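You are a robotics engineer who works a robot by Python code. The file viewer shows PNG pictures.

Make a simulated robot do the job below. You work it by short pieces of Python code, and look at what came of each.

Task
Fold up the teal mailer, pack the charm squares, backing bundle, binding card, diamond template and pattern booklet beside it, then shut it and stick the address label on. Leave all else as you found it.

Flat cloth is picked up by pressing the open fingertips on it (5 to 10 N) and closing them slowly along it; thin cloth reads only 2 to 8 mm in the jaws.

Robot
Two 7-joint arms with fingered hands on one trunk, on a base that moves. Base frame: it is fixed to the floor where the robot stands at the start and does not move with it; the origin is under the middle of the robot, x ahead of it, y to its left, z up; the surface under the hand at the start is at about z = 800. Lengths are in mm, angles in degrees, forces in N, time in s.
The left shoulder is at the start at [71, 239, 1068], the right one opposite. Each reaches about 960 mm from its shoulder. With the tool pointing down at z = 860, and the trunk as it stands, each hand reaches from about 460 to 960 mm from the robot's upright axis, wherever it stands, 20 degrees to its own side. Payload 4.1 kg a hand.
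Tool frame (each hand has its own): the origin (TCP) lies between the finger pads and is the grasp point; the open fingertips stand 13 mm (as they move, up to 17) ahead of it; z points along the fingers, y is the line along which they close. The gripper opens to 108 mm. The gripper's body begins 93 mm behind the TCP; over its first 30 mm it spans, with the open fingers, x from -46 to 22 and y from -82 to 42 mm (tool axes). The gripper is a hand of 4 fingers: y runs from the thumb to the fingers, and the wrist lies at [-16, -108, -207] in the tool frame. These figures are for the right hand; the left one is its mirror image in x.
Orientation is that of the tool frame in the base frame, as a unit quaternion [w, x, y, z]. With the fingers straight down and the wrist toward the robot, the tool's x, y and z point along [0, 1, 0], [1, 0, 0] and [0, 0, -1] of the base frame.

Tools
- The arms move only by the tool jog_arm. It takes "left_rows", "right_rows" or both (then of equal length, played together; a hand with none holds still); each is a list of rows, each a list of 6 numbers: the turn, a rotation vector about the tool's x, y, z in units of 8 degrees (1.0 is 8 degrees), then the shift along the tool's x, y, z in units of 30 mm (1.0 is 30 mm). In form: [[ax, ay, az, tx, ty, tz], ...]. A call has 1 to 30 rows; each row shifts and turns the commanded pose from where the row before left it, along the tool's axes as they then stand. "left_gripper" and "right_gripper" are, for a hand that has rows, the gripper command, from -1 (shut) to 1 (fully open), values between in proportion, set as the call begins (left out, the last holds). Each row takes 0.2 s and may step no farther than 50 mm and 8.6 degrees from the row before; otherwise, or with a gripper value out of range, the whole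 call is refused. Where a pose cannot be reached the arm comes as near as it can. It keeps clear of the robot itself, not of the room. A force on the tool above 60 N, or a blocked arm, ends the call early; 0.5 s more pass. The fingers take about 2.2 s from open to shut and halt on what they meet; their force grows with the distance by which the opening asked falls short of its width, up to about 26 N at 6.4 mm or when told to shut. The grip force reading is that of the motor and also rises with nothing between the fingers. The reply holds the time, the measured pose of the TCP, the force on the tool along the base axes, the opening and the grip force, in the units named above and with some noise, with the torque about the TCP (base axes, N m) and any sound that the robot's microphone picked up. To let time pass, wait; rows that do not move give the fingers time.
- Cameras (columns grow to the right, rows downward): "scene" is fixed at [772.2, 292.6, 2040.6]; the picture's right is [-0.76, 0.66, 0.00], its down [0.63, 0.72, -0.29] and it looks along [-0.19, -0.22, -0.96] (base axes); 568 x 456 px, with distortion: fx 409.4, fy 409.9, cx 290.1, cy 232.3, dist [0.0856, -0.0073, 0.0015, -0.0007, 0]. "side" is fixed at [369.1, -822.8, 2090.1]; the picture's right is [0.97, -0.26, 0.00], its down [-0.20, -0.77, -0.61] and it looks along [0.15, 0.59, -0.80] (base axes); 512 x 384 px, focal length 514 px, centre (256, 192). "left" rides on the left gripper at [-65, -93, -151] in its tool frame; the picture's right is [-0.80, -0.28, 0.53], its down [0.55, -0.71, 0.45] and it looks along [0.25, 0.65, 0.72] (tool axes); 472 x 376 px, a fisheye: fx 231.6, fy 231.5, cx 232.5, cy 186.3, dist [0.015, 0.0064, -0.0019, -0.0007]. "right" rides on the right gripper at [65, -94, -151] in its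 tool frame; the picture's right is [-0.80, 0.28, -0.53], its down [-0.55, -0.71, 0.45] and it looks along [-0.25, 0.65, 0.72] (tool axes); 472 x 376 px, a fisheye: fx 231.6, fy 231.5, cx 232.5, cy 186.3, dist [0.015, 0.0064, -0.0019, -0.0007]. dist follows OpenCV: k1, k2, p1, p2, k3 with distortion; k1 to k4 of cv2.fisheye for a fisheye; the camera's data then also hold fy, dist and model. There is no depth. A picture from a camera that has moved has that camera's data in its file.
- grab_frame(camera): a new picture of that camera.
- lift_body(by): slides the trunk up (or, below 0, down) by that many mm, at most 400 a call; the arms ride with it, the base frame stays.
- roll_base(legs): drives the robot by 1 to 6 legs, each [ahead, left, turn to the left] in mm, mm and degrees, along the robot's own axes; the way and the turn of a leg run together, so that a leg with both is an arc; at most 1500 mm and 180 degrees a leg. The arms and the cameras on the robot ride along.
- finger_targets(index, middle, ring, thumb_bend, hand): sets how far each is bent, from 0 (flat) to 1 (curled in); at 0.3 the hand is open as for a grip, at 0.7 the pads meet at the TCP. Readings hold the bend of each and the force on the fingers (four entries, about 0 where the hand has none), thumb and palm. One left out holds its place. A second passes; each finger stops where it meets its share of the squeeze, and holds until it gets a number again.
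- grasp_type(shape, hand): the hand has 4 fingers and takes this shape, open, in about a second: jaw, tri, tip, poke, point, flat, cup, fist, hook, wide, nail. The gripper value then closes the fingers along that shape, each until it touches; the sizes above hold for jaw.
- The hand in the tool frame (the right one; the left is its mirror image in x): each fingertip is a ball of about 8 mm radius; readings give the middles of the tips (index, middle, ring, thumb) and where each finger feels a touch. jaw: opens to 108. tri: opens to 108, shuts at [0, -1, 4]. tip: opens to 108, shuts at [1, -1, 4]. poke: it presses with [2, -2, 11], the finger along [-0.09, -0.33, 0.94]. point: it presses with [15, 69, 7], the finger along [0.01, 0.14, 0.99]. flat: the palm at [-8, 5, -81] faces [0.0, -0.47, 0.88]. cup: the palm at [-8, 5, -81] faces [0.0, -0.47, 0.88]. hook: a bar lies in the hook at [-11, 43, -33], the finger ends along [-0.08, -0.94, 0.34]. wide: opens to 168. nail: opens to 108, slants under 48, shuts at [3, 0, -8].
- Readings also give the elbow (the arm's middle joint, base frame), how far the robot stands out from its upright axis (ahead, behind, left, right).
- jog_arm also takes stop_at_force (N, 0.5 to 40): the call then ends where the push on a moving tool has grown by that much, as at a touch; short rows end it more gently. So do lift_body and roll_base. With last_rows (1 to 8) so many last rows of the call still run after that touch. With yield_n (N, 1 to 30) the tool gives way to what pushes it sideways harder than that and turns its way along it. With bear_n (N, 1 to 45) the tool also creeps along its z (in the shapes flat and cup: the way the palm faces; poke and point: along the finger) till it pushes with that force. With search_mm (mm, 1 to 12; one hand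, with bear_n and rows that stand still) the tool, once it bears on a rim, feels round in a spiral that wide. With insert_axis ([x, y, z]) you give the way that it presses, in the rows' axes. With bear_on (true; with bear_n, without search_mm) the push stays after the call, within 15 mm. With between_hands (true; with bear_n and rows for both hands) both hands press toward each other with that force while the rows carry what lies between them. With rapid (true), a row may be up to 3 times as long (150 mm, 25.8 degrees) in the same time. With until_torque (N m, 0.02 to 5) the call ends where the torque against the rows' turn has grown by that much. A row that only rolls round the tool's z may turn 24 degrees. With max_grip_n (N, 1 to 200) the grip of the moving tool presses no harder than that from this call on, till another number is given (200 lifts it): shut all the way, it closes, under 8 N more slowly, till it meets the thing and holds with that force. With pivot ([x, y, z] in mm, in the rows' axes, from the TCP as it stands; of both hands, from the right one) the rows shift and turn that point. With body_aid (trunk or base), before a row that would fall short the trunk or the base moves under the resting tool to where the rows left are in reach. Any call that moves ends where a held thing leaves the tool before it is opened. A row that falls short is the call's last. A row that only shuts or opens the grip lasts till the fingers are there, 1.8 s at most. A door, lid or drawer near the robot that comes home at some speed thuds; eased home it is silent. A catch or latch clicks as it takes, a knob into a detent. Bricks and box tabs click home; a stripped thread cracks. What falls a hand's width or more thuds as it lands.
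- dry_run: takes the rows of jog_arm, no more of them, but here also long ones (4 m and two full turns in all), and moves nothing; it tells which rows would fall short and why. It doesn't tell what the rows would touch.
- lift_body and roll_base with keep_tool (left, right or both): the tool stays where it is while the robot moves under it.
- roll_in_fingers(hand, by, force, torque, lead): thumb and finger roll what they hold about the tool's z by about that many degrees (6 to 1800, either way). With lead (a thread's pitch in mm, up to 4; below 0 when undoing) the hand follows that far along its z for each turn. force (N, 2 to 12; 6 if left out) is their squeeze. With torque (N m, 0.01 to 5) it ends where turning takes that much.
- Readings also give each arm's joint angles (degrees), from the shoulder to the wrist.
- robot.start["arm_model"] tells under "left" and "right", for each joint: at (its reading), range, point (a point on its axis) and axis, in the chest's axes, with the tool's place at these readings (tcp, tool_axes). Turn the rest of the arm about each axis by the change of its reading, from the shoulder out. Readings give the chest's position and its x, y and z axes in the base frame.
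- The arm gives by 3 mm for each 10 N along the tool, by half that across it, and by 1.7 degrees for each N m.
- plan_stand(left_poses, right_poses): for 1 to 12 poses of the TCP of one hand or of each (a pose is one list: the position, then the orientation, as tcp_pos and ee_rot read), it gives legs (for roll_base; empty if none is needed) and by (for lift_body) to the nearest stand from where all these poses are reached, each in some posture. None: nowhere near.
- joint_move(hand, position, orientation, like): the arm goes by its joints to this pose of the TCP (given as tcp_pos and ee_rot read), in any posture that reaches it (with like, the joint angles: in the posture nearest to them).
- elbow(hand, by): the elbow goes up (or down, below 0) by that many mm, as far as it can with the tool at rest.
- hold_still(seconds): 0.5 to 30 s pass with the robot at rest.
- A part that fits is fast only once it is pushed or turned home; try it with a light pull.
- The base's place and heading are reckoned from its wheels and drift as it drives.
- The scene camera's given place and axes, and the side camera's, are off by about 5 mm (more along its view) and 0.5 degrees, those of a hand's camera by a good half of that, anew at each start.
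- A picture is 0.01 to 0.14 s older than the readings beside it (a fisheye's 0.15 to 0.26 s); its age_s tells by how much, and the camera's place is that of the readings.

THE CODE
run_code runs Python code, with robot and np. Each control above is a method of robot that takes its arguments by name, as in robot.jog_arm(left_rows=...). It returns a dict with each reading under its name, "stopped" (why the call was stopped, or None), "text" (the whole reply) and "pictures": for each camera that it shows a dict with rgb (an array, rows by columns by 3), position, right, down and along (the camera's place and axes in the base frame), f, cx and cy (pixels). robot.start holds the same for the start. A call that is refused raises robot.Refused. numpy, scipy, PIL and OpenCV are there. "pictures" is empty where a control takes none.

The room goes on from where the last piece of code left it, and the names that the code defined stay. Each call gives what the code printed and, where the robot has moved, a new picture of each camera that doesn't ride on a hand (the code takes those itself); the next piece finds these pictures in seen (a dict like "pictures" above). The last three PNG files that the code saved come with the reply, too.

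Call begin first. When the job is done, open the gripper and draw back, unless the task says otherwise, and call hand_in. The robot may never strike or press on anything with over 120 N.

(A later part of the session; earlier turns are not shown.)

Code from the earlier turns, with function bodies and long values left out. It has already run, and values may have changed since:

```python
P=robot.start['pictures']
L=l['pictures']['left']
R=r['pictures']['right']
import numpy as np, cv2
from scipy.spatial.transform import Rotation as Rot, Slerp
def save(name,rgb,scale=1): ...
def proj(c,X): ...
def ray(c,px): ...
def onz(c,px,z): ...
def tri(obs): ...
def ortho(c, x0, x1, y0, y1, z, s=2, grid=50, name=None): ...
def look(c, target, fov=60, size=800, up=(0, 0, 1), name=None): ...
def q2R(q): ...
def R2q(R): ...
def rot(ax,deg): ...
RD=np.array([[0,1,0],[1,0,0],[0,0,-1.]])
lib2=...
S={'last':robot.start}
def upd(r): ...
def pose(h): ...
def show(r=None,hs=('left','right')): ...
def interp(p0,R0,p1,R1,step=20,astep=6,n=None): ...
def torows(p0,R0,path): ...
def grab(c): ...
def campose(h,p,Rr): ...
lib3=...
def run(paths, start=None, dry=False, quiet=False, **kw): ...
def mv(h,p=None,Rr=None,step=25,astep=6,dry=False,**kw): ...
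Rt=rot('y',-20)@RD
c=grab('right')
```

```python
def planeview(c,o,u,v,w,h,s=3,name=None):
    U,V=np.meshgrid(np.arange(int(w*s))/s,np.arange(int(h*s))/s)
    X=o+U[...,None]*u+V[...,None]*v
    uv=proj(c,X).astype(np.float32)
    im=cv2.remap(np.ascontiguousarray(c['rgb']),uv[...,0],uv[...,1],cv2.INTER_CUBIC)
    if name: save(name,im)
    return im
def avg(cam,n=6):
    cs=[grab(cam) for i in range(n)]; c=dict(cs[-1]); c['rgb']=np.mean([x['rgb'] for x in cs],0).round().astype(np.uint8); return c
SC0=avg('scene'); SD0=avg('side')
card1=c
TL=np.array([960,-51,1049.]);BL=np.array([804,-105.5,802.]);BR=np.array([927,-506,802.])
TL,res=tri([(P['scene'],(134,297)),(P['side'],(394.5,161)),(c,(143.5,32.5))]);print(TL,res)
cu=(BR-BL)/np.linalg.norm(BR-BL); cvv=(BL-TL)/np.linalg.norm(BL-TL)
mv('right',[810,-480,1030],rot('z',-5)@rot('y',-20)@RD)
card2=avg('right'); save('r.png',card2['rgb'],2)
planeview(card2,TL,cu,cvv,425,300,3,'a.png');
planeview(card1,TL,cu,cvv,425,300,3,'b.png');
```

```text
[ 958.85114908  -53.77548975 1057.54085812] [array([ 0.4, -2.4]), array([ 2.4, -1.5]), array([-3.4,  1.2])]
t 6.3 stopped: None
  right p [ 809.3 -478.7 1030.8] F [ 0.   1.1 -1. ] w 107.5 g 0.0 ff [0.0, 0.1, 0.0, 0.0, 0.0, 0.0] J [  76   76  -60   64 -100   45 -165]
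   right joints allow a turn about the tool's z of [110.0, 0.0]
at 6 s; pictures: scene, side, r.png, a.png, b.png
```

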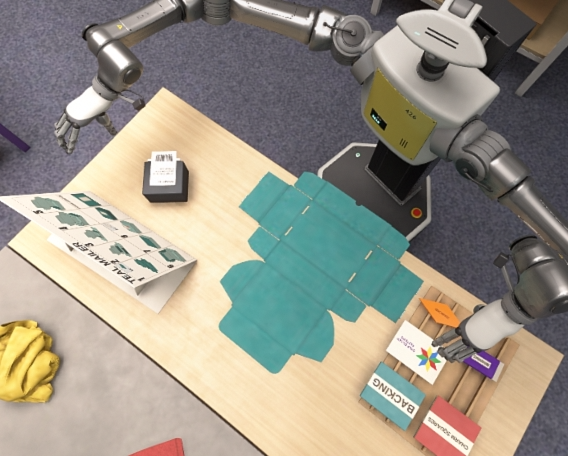

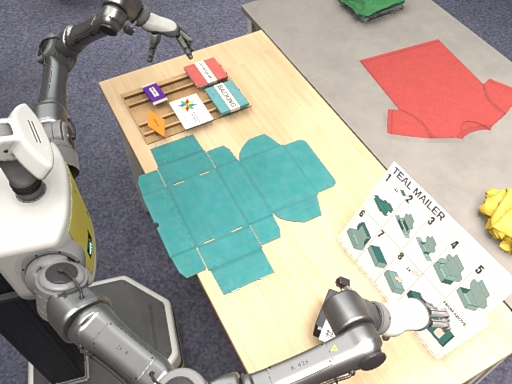

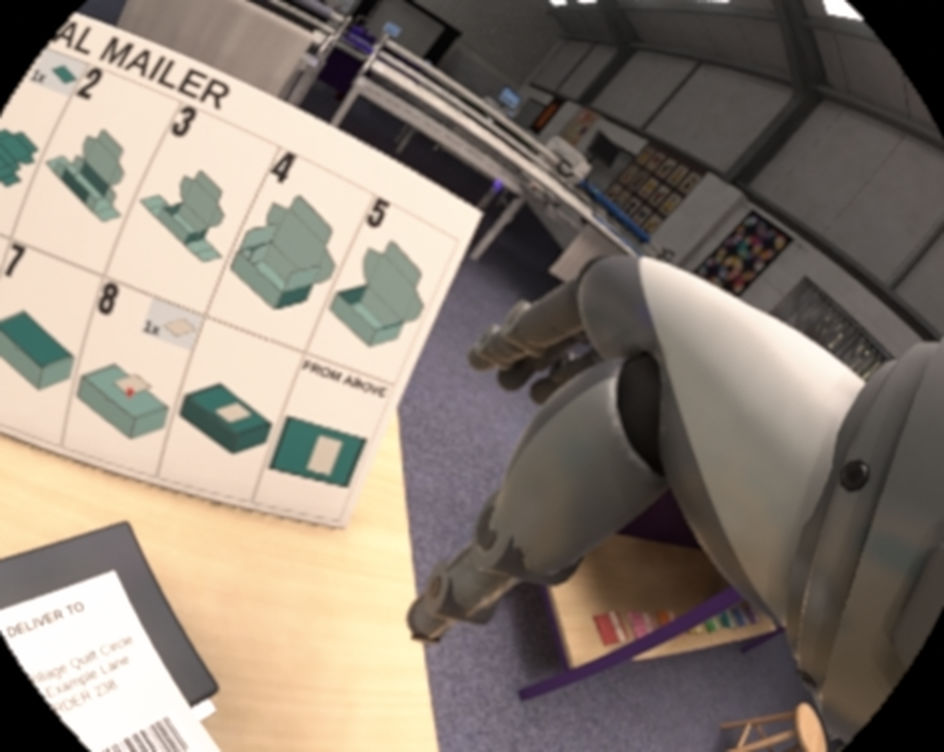

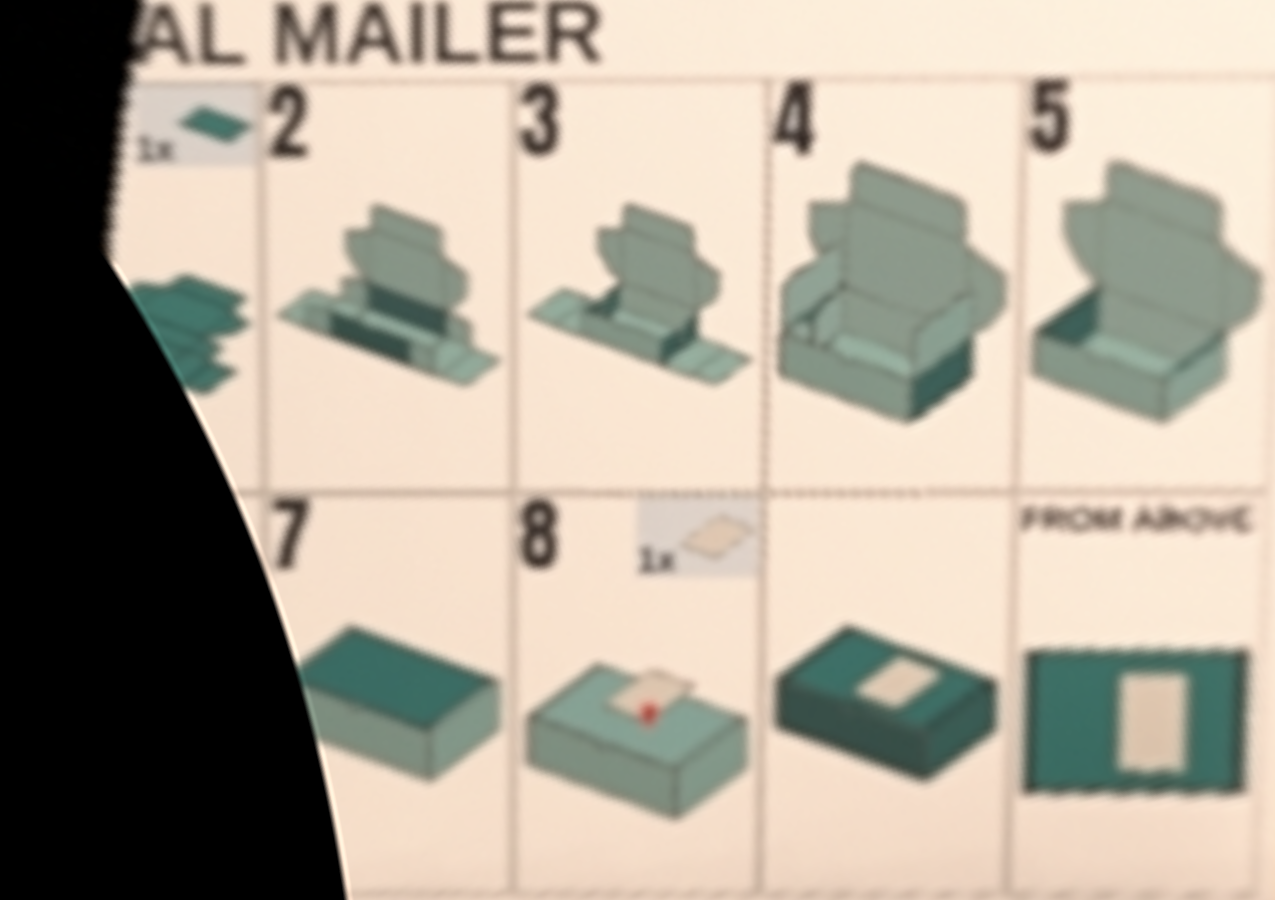

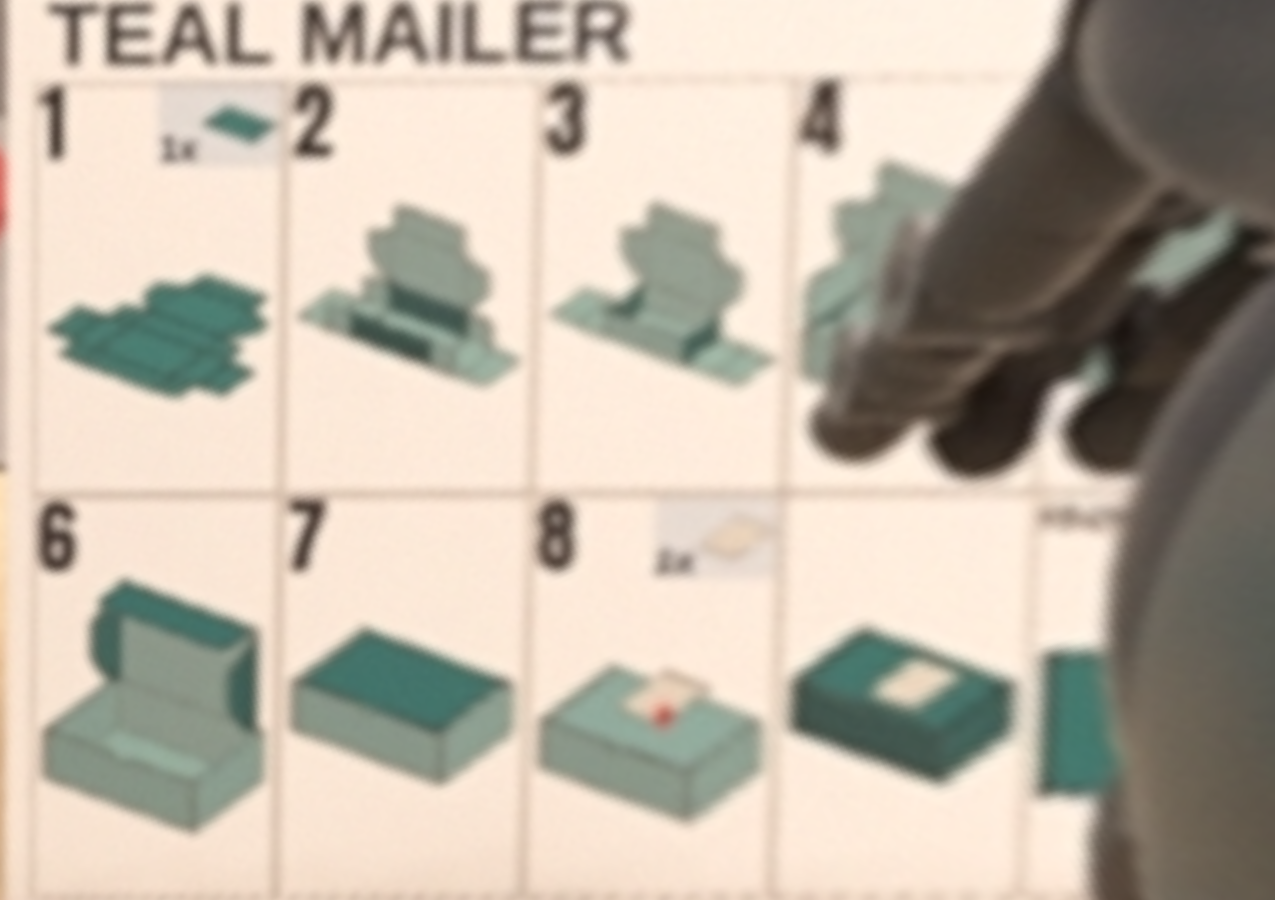

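```python
lib4=r'''
class Fr:
    def __init__(s,x,y,a,z=0): s.o=np.array([x,y,z],float); s.a=a; s.R=rot('z',a)
    def w(s,p): return s.o+np.asarray(p,float)@s.R.T
    def l(s,p): return (np.asarray(p,float)-s.o)@s.R
def fortho(c,F,x0,x1,y0,y1,z,s=2,grid=50,name=None,alpha=0.3):
    c2=dict(c); c2['position']=F.l(c['position'])
    for k in ('right','down','along'): c2[k]=c[k]@F.R
    return ortho(c2,x0,x1,y0,y1,z,s,grid,name)
'''
open('lib4.py','w').write(lib4); exec(lib4)
B=Fr(460,110,-11.5)
fortho(SC0,B,-200,450,-330,330,802,s=2,name='a.png');
fortho(SD0,B,-200,450,-330,330,802,s=2,name='b.png');
fortho(R,B,-200,450,-330,330,802,s=2,name='c.png');
```

```text
at 6 s; pictures: a.png, b.png, c.png
```

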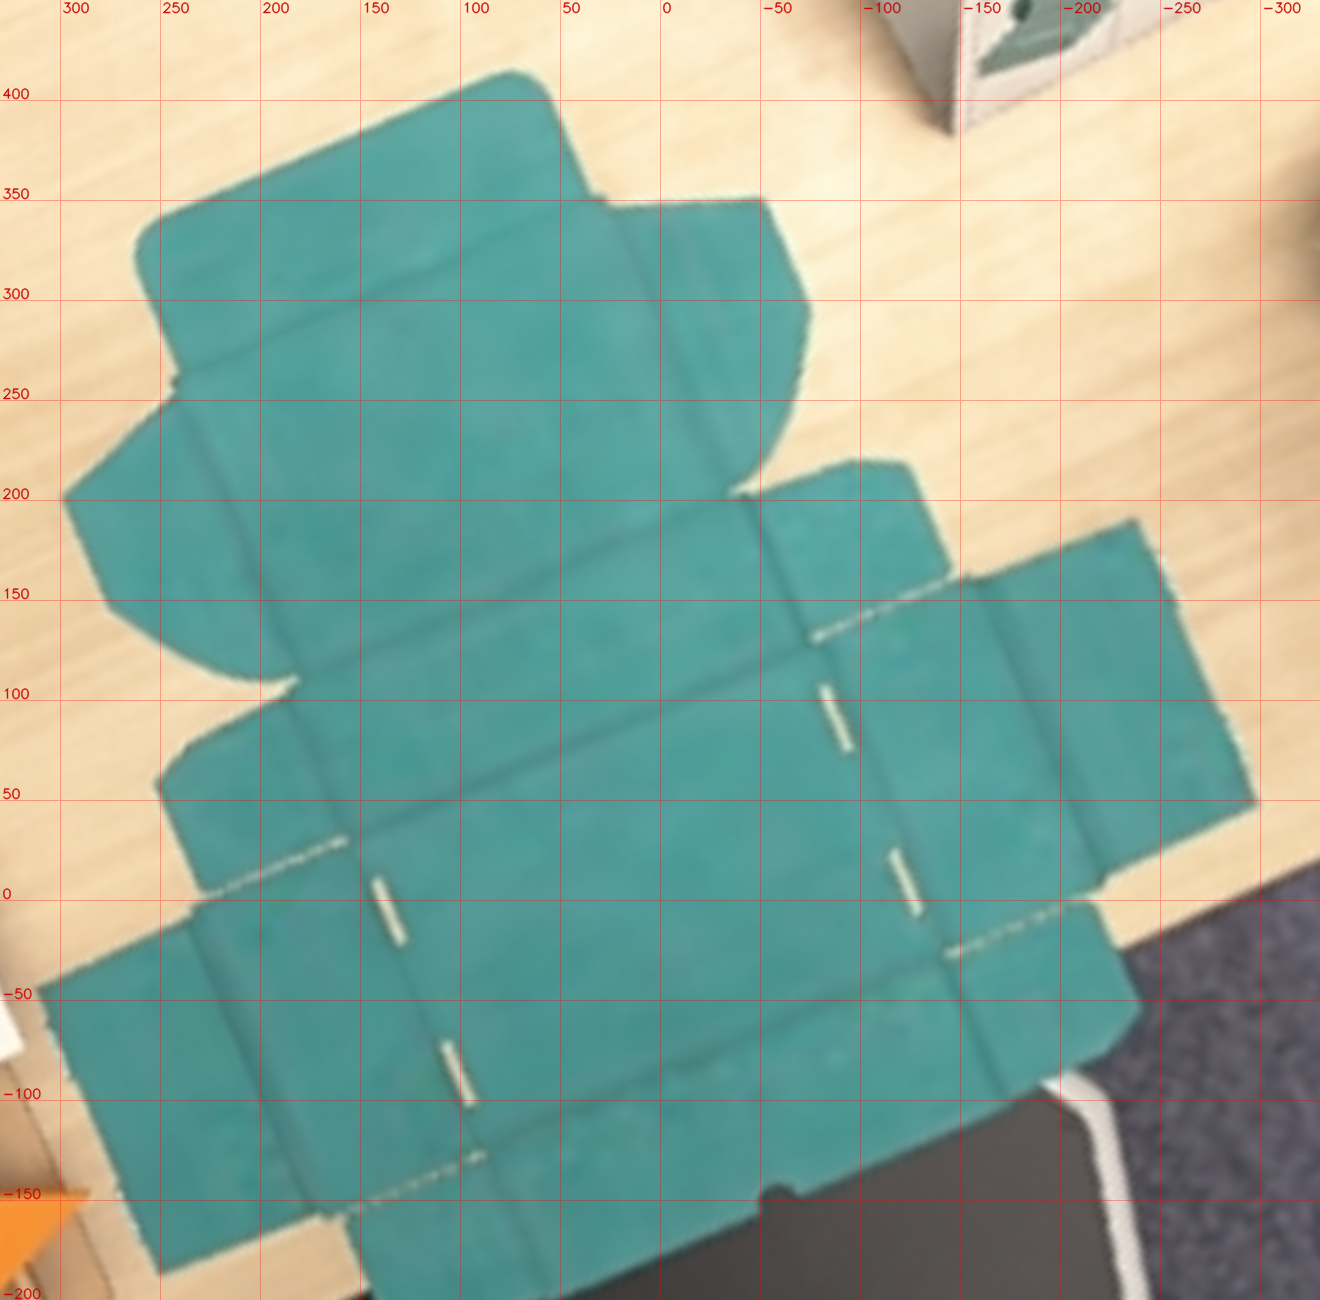

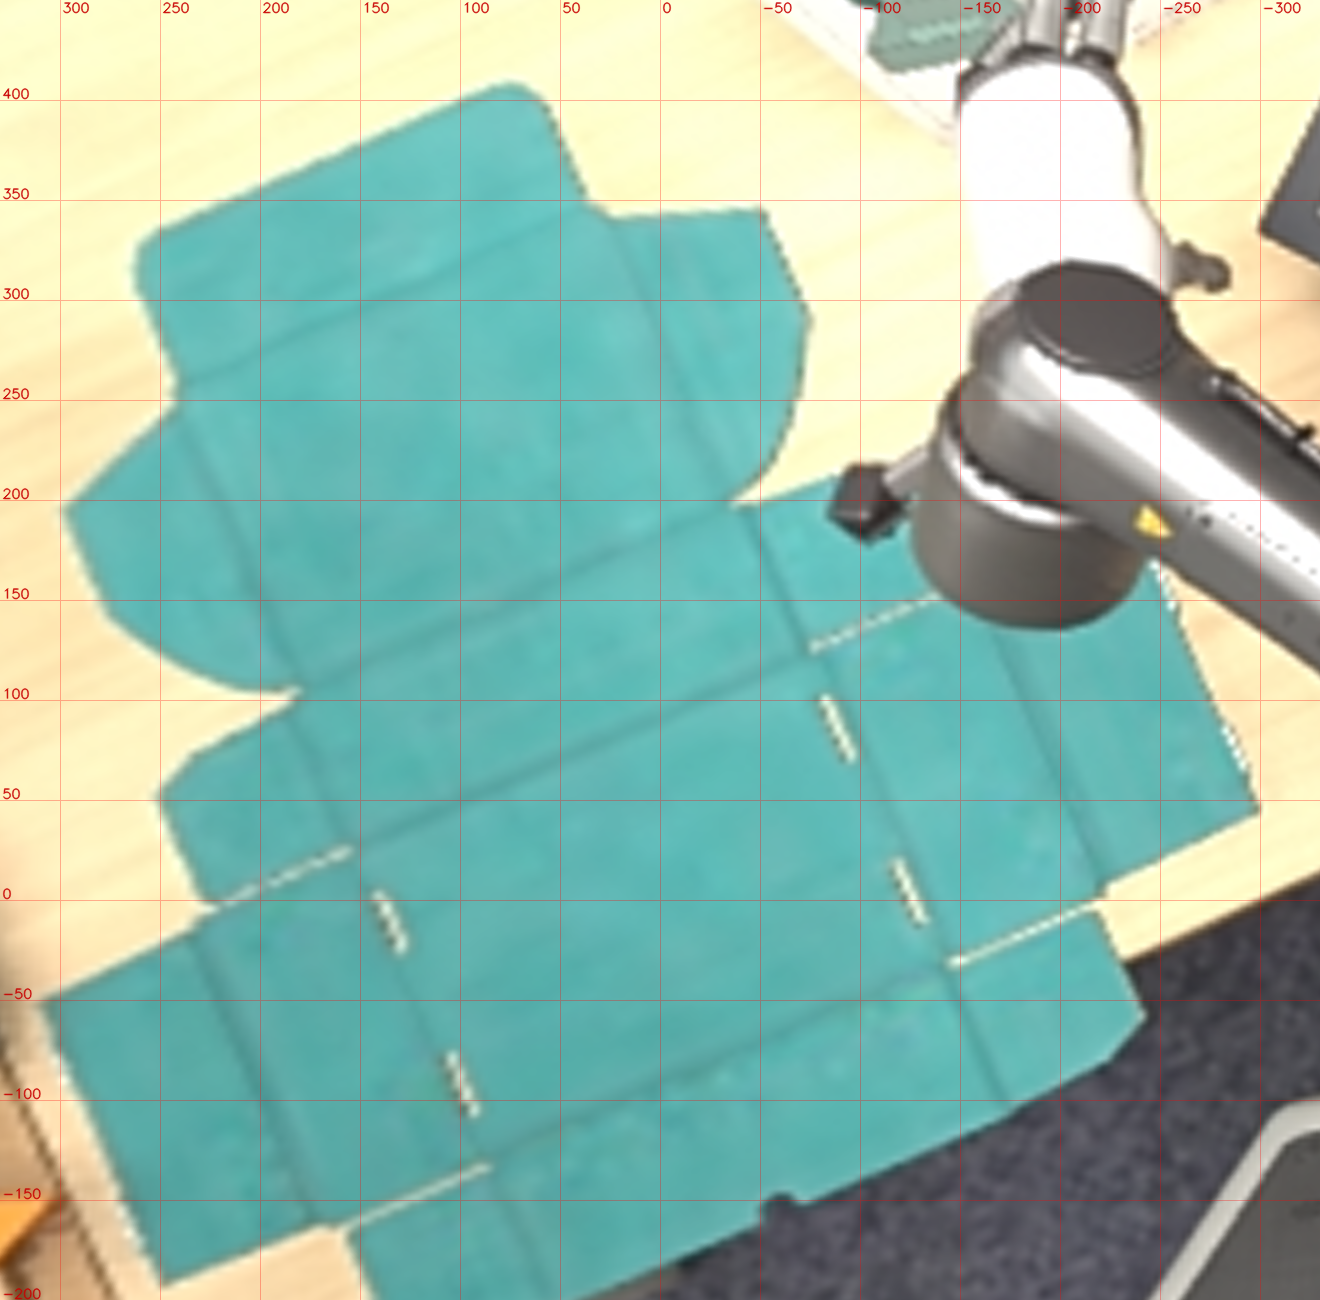

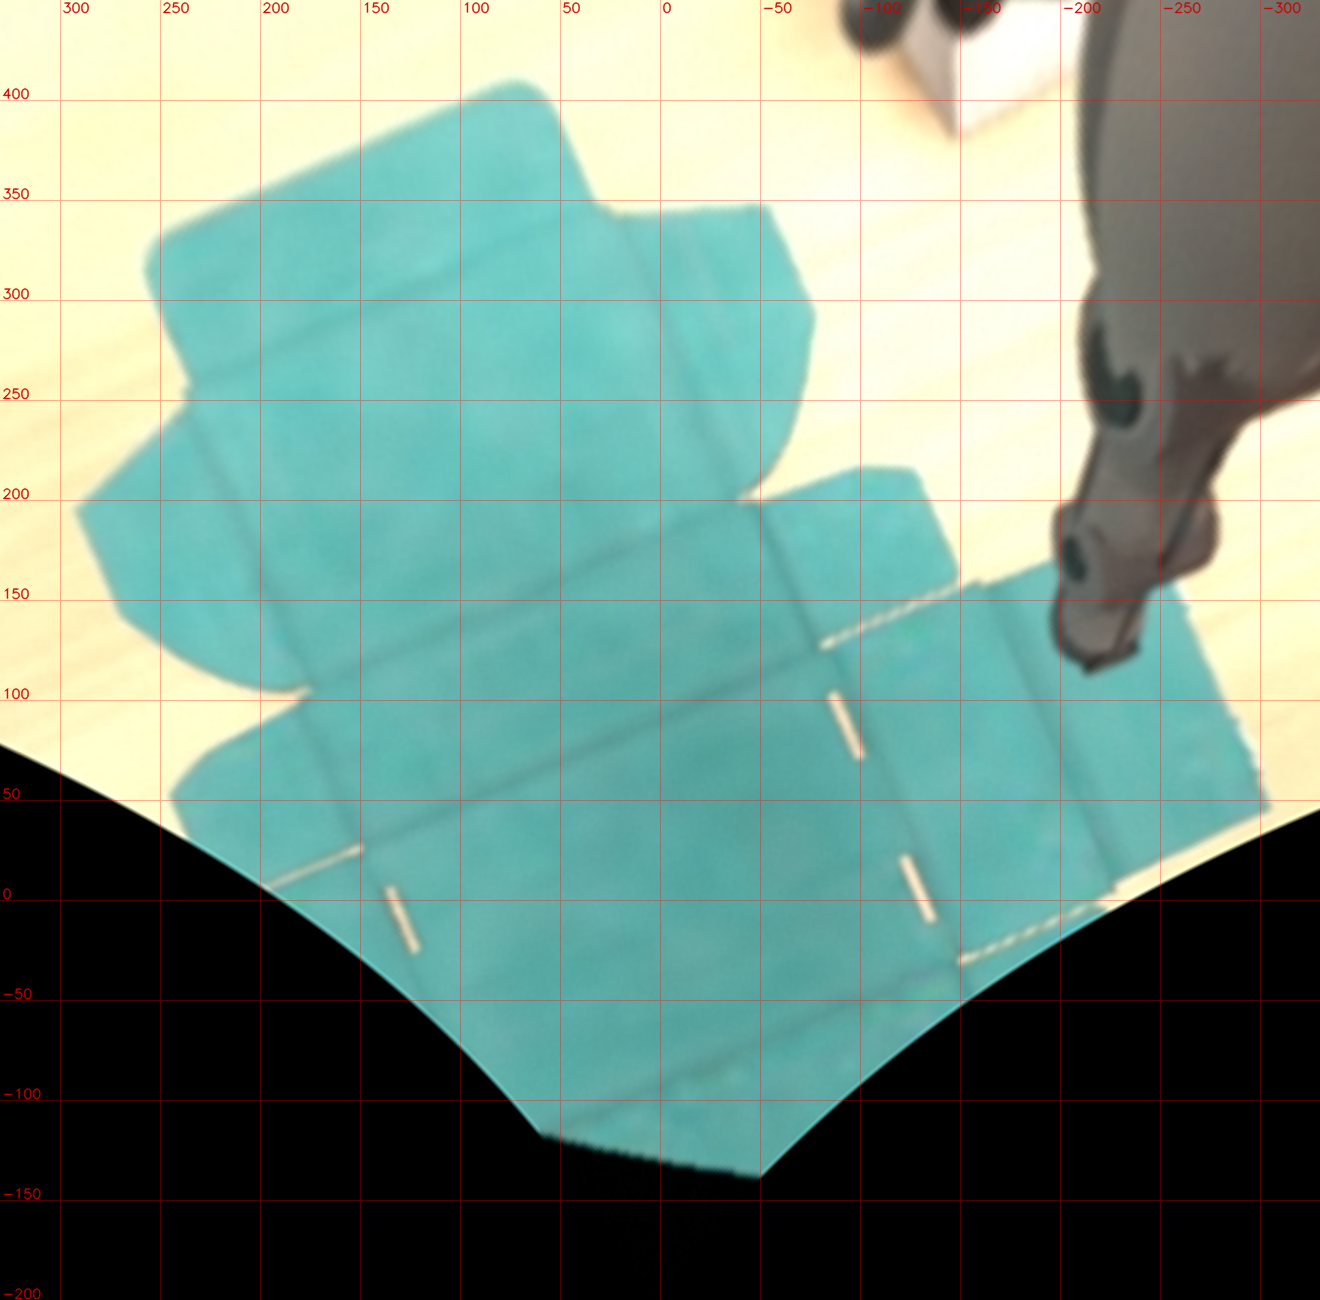

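```python
B=Fr(460,113,11.5)
def enh(c,lo=60,hi=210):
    d=dict(c); g=c['rgb'].astype(float); d['rgb']=np.clip((g-lo)/(hi-lo)*255,0,255).astype(np.uint8); return d
fortho(enh(SC0,40,200),B,-200,450,-330,330,802,s=2,name='a.png');
fortho(enh(R,70,240),B,-200,450,-330,330,802,s=2,name='c.png');
fortho(enh(L,20,200),B,-200,450,-30,630,802,s=2,name='b.png');
```

```text
at 6 s; pictures: a.png, c.png, b.png
```

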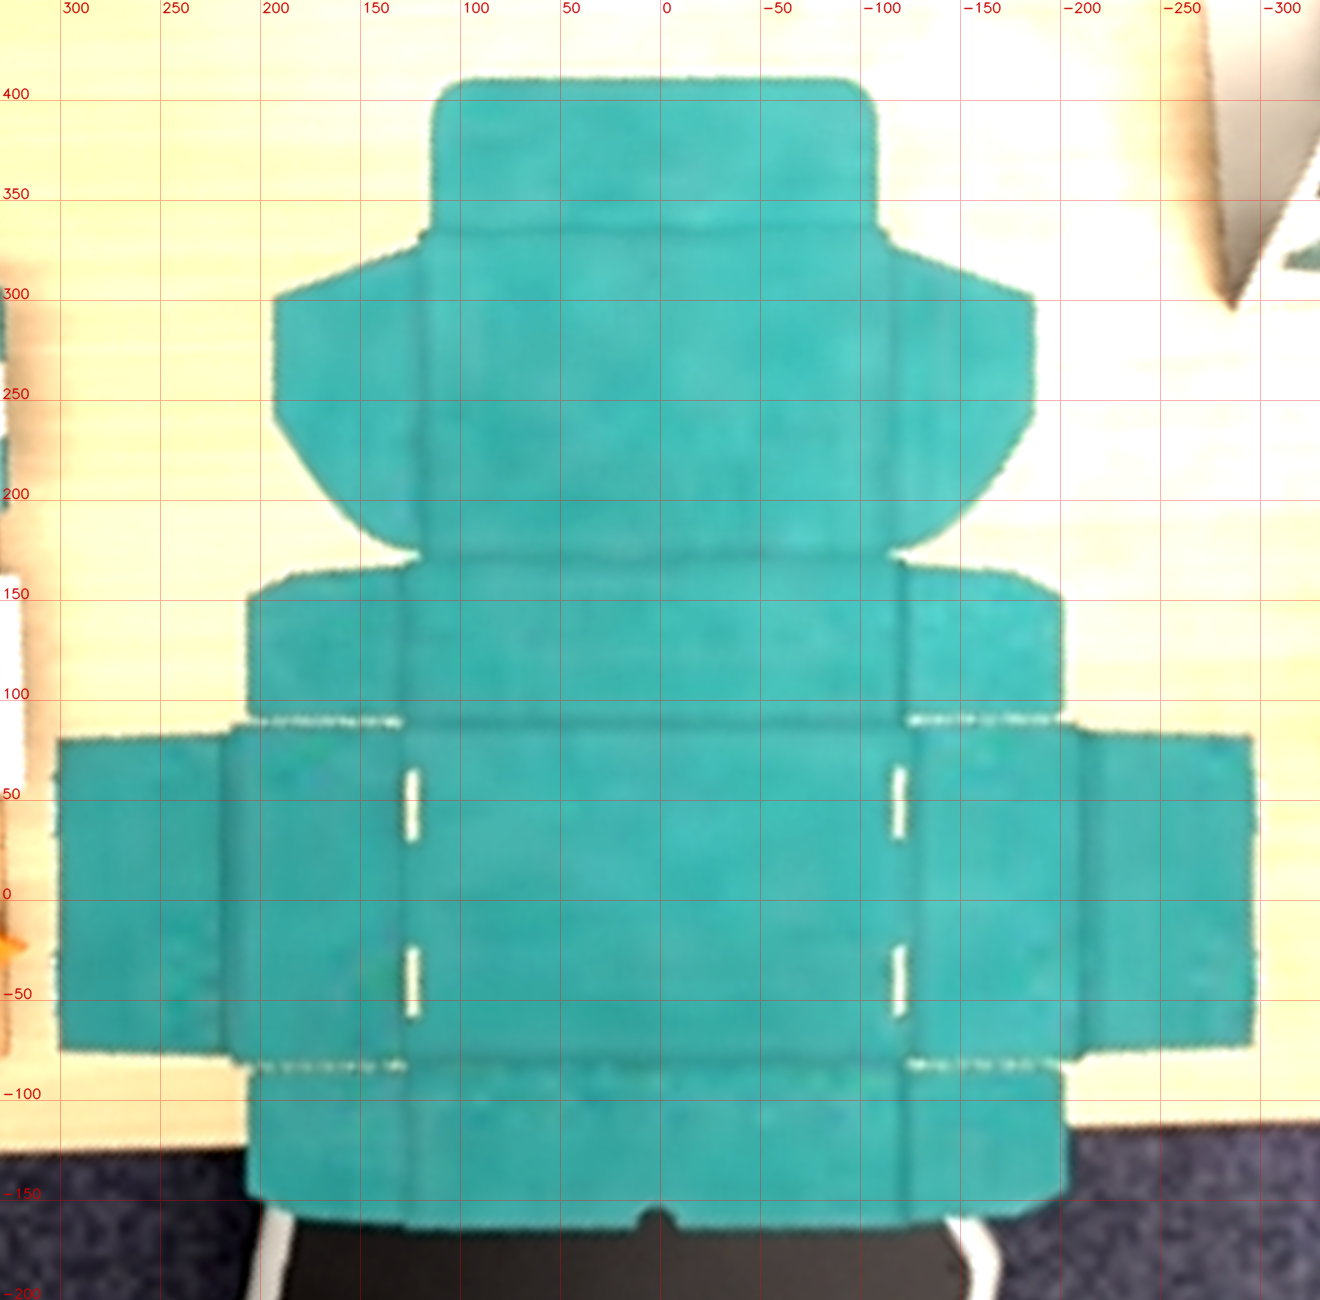

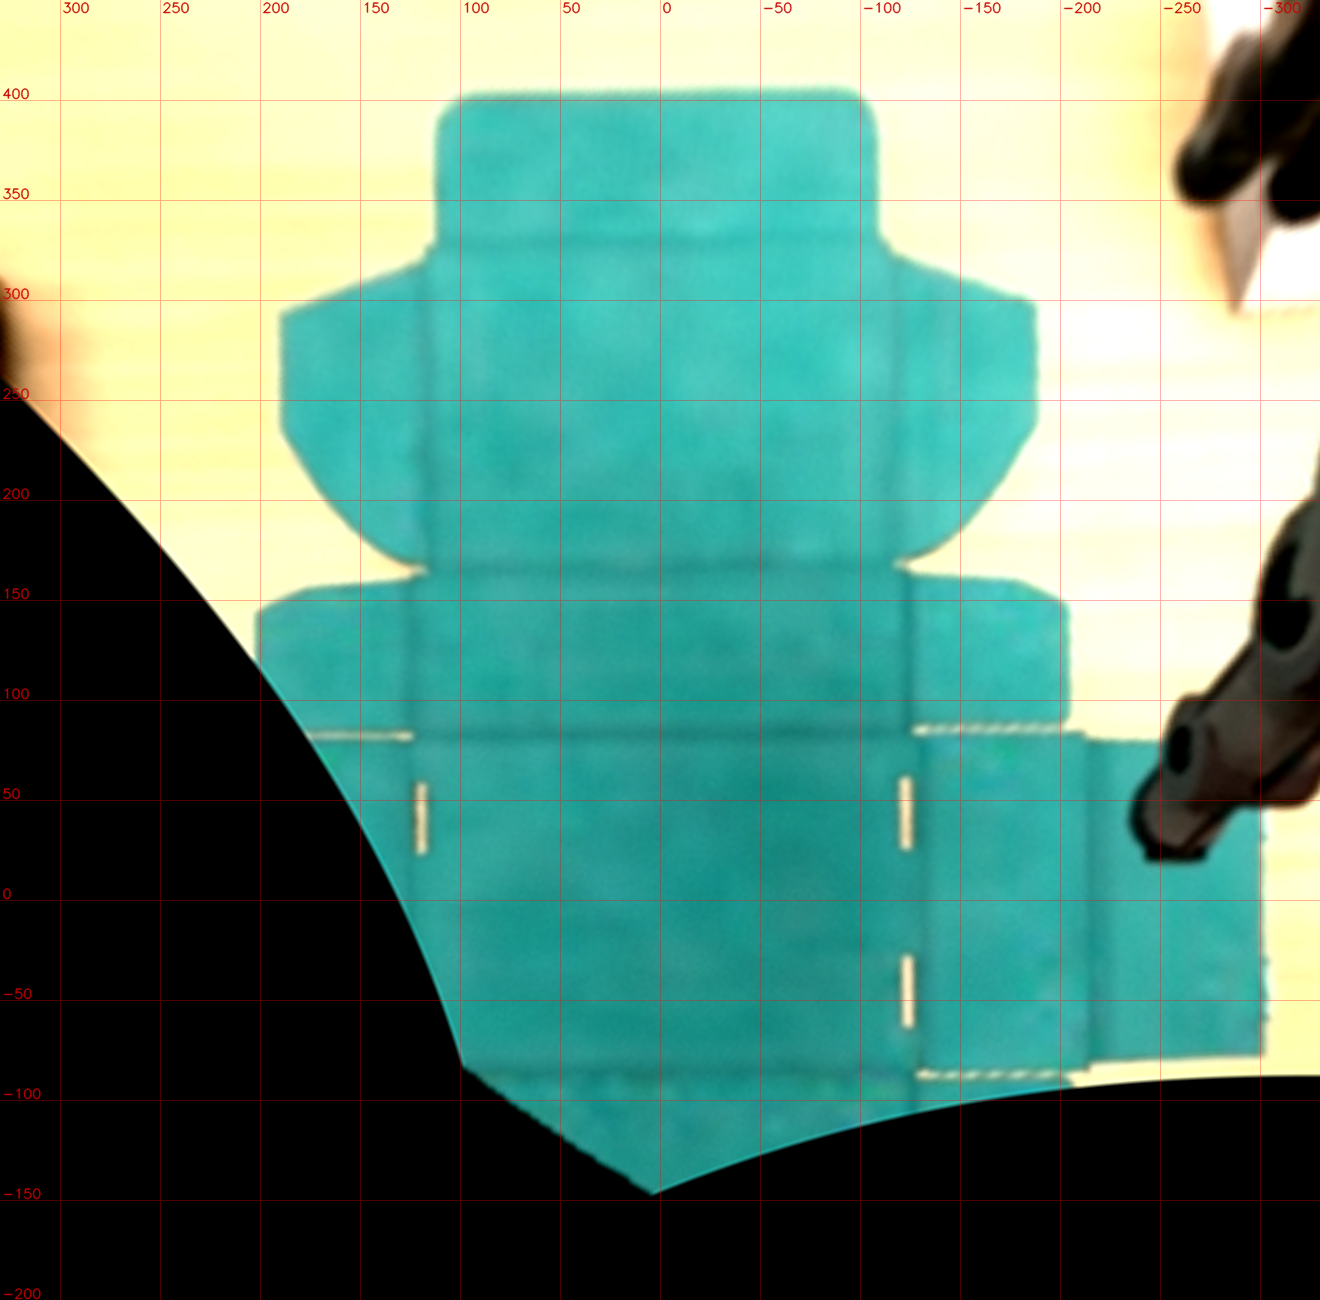

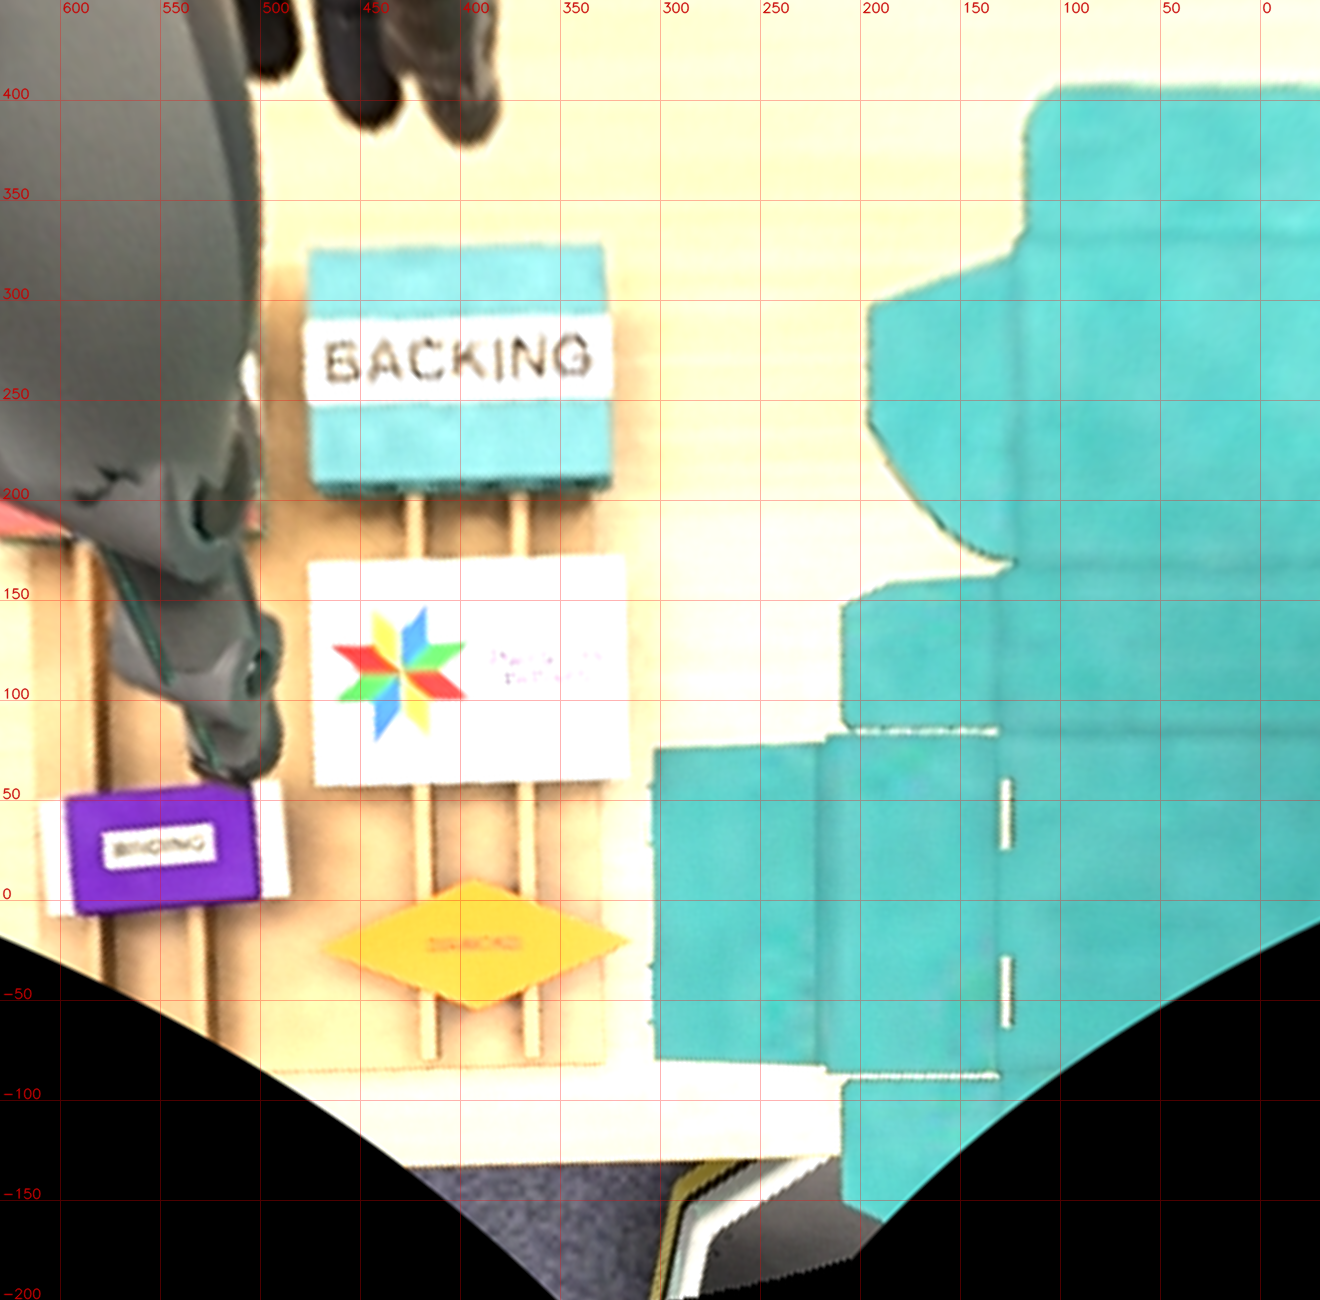

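```python
ortho(SC0,-1300,700,-900,900,0,s=0.5,grid=200,name='a.png')
ortho(SD0,-900,900,-900,1200,0,s=0.5,grid=200,name='b.png')
save('c.png',SC0['rgb'][0:250,300:568],4)
lib5=r'''
AM=robot.start['arm_model']
def fk(h,J,chest=None,full=False):
    m=AM[h]; Rr=np.eye(3); t=np.zeros(3); pts=[];axs=[]
    for i in range(7):
        p=np.array(m['point'][i]); a=np.array(m['axis'][i]); a=a/np.linalg.norm(a)
        pts.append(Rr@p+t); axs.append(Rr@a)
        Ri=Rot.from_rotvec(a*np.radians(J[i]-m['at'][i])).as_matrix()
        t=t+Rr@(p-Ri@p); Rr=Rr@Ri
    p=Rr@np.array(m['tcp'])+t; Rt=Rr@np.array(m['tool_axes']).T
    cp,cR=chest if chest is not None else chestnow()
    if full: return cp+cR@p, cR@Rt, cp+np.array(pts)@cR.T, np.array(axs)@cR.T
    return cp+cR@p, cR@Rt
def chestnow():
    r=S['last']; return np.array(r['chest position'],float), np.array(r['chest axes']).T
def ik(h,p,Rr,J0,chest=None,it=60,w=0.15):
    J=np.array(J0,float); rg=np.array(AM[h]['range']); mid=rg.mean(1); half=(rg[:,1]-rg[:,0])/2
    for k in range(it):
        pc,Rc,pts,axs=fk(h,J,chest,True)
        e=np.r_[p-pc,Rot.from_matrix(Rr@Rc.T).as_rotvec()*200]
        Jc=np.vstack([np.cross(axs,pc-pts).T,axs.T*200])
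        Ji=Jc.T@np.linalg.inv(Jc@Jc.T+100*np.eye(6))
        z=-((J-mid)/half)**3*w*(k<it-10)
        d=Ji@e+(np.eye(7)-Ji@Jc)@z
        d=d*min(1,0.3/(np.abs(d).max()+1e-9))
        J=np.clip(J+np.degrees(d),rg[:,0]+2,rg[:,1]-2)
    pc,Rc=fk(h,J,chest)
    err=np.linalg.norm(np.r_[p-pc,Rot.from_matrix(Rr@Rc.T).as_rotvec()*200])
    return J,err,np.min(np.minimum(J-rg[:,0],rg[:,1]-J))
'''
open('lib5.py','w').write(lib5); exec(lib5)
for h in ('left','right'):
    p,Rr=fk(h,S['last'][h+'_joint angles']); p2,R2=pose(h); print(p-p2,np.degrees(Rot.from_matrix(Rr@R2.T).as_rotvec()))
print(S['last']['text'])
import os; print(os.cpu_count())
import importlib
for m in ('matplotlib','mujoco','numba','trimesh','torch'):
    print(m, importlib.util.find_spec(m) is not None)
```

```text
[-5.02692395 -1.54558346  2.64517755] [ 0.11770117 -0.19639291  0.05575967]
[-3.92496726 -0.88562487  0.32593738] [-0.01335911 -0.06723618 -0.10203656]
time: 6.3
left_tcp_pos: [442.6, 492.7, 1081.4]
left_ee_rot: [0.0, 0.707, 0.707, -0.001]
left_contact_force: [0.3, -0.3, 0.1]
left_moment: [-0.01, -0.02, -0.02]
left_gripper_width: 107.5
left_finger_force: 0.0
left_shape: jaw
left_bend: [0.3, 0.3, 0.3, 0.3]
left_finger forces: [0.0, 0.0, 0.0, 0.1, 0.0, 0.0]
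left_fingertips: [[-8.8, 60.7, 3.8], [9.5, 62.2, 4.2], [28.5, 62.0, 0.1], [7.0, -60.3, 2.6]]
left_joint angles: [1.6, 86.0, 41.8, 128.0, 91.0, -97.0, 36.0]
left_elbow: [96.4, 622.7, 1064.4]
right_tcp_pos: [809.3, -478.7, 1030.8]
right_ee_rot: [0.126, 0.726, 0.666, 0.119]
right_contact_force: [0.0, 1.1, -1.0]
right_moment: [0.01, -0.04, 0.02]
right_gripper_width: 107.5
right_finger_force: 0.0
right_shape: jaw
right_bend: [0.3, 0.3, 0.3, 0.3]
right_finger forces: [0.0, 0.1, 0.0, 0.0, 0.0, 0.0]
right_fingertips: [[9.2, 61.3, 3.4], [-9.8, 61.9, 4.2], [-28.5, 62.8, -0.1], [-6.4, -61.0, 1.9]]
right_joint angles: [75.6, 75.7, -60.0, 64.2, -99.7, 45.3, -165.1]
right_elbow: [311.8, -547.9, 1138.4]
right joints allow a turn about the tool's z of: [110.0, 0.0]
trunk travel left (down, up): [-575.0, 365.0]
robot x, y, heading: [-0.2, -2.7, -0.3]
stands out: [881.0, 289.0, 696.0, 616.0]
chest position: [2.8, 0.8, 1067.8]
chest axes: [[1.0, 0.0, -0.0032], [0.0, 1.0, -0.0002], [0.0032, 0.0002, 1.0]]
2
matplotlib False
mujoco True
numba False
trimesh False
torch False
at 6 s; pictures: a.png, b.png, c.png
```

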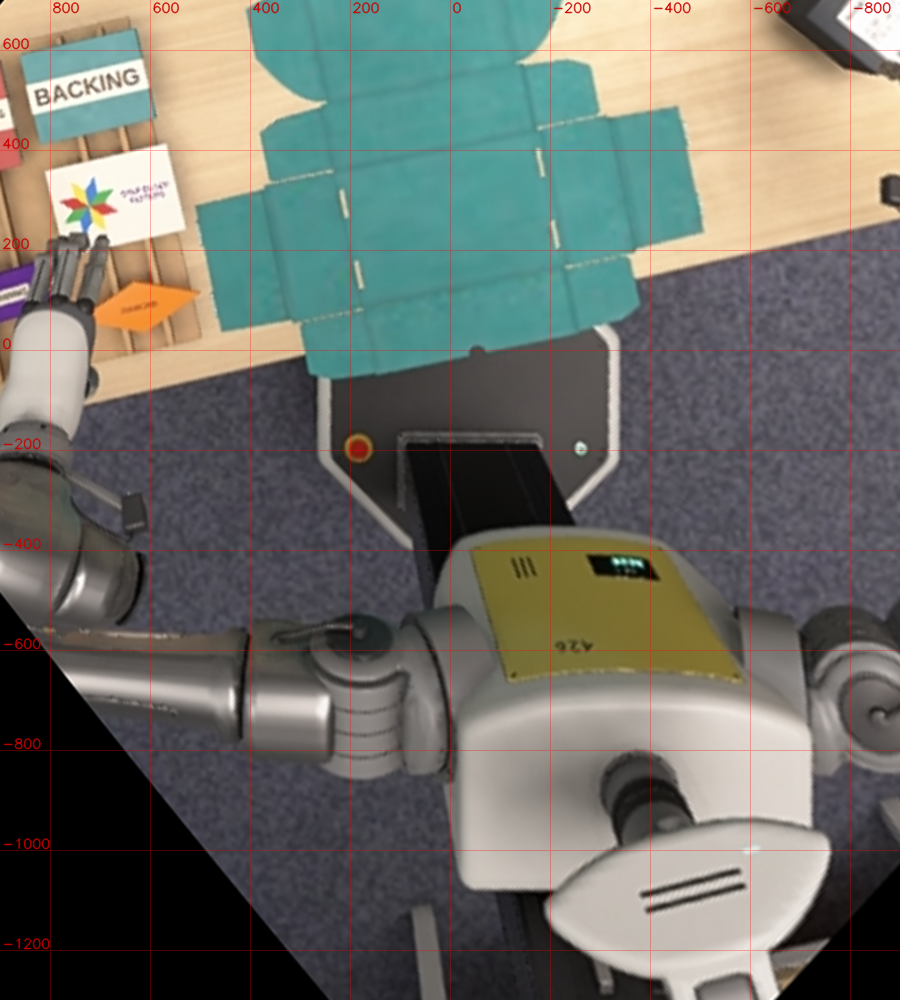

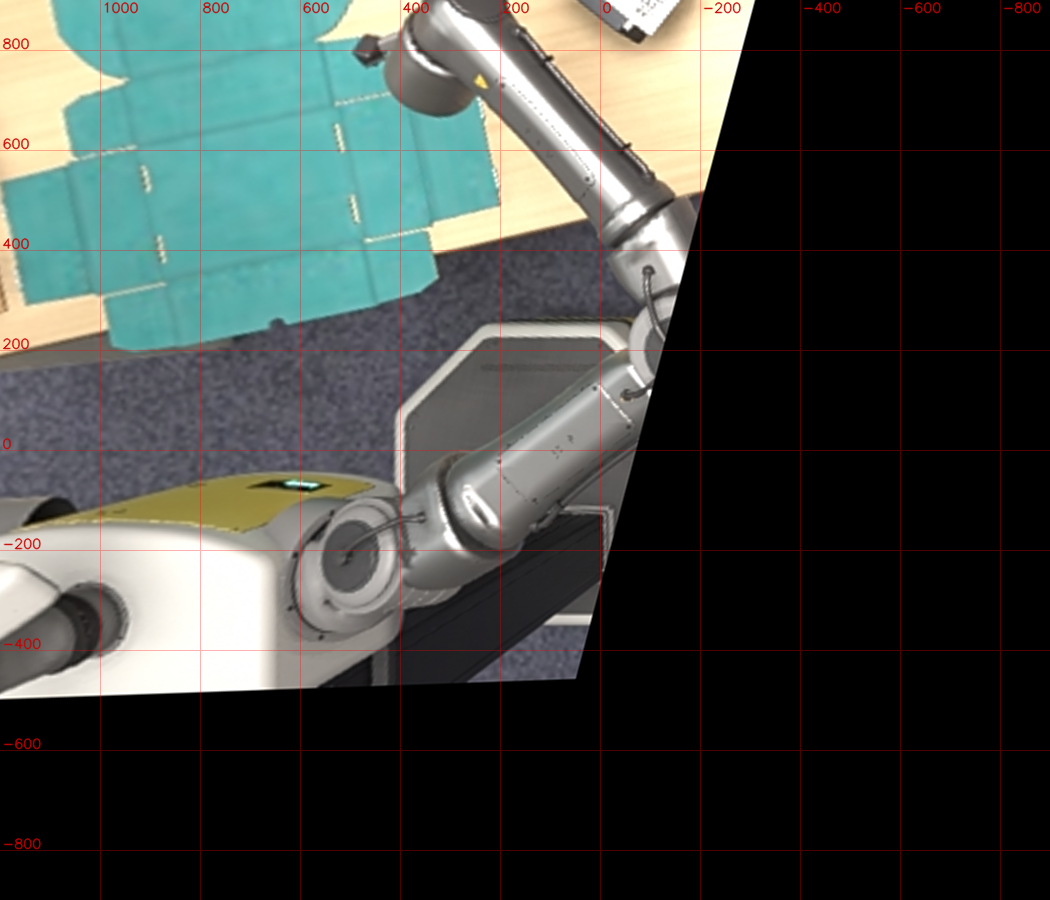

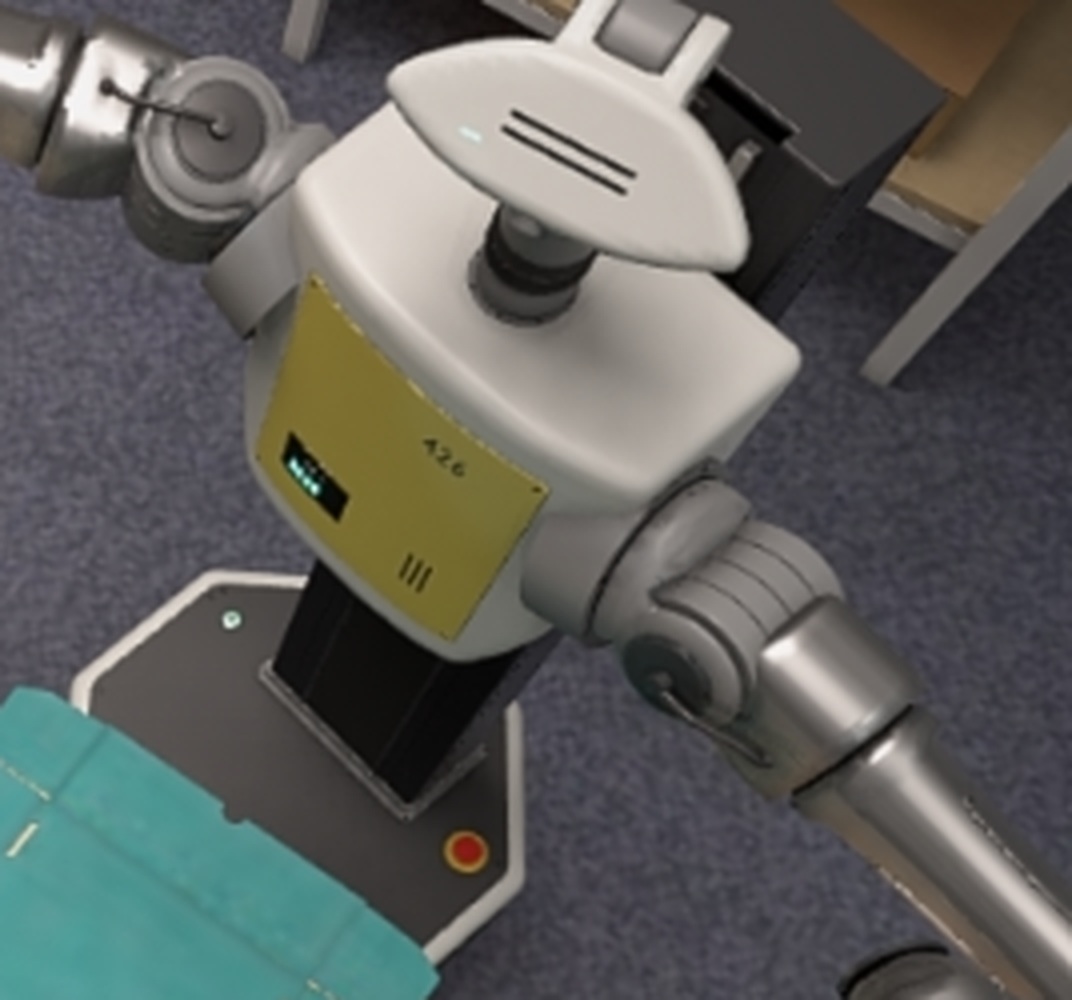

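```python
mv('right',[560,-250,1060],RD)
show(upd(robot.lift_body(by=180)))
r=upd(robot.roll_base(legs=[[-128,-5,0],[0,0,11.8]])); show(r); print(r['robot x, y, heading'],r['chest position'])
```

```text
t 9.7 stopped: None
  right p [ 557.1 -250.8 1056.7] F [-0.4 -1.3 -0.1] w 107.5 g 0.1 ff [0.0, 0.0, 0.1, 0.0, 0.1, 0.0] J [  91   82  -61  112  -96   82 -127]
   right joints allow a turn about the tool's z of [320.0, -30.0]
t 12.4 stopped: None
  left p [ 442.7  491.5 1259.8] F [-0.5  0.2 -0.1] w 107.5 g 0.1 ff [0.1, 0.1, 0.0, 0.0, 0.1, 0.1] J [  2  86  42 128  91 -97  36]
  right p [ 558.4 -251.  1237.3] F [ 0.  -1.2 -0.1] w 107.5 g 0.1 ff [0.0, 0.1, 0.0, 0.1, 0.0, 0.0] J [  92   82  -62  112  -96   82 -127]
t 15.1 stopped: None
  left p [ 209.1  566.  1259.9] F [0.  0.6 0.1] w 107.5 g 0.0 ff [0.1, 0.0, 0.0, 0.0, 0.0, 0.1] J [  2  86  42 128  91 -97  36]
  right p [ 465.8 -142.  1237.6] F [ 0.4  0.6 -1. ] w 107.5 g 0.1 ff [0.0, 0.0, 0.0, 0.1, 0.1, 0.0] J [  92   82  -62  112  -96   82 -127]
[-129.6, -1.4, 11.3] [-126.9, -3.2, 1247.4]
at 15 s; pictures: scene, side
```

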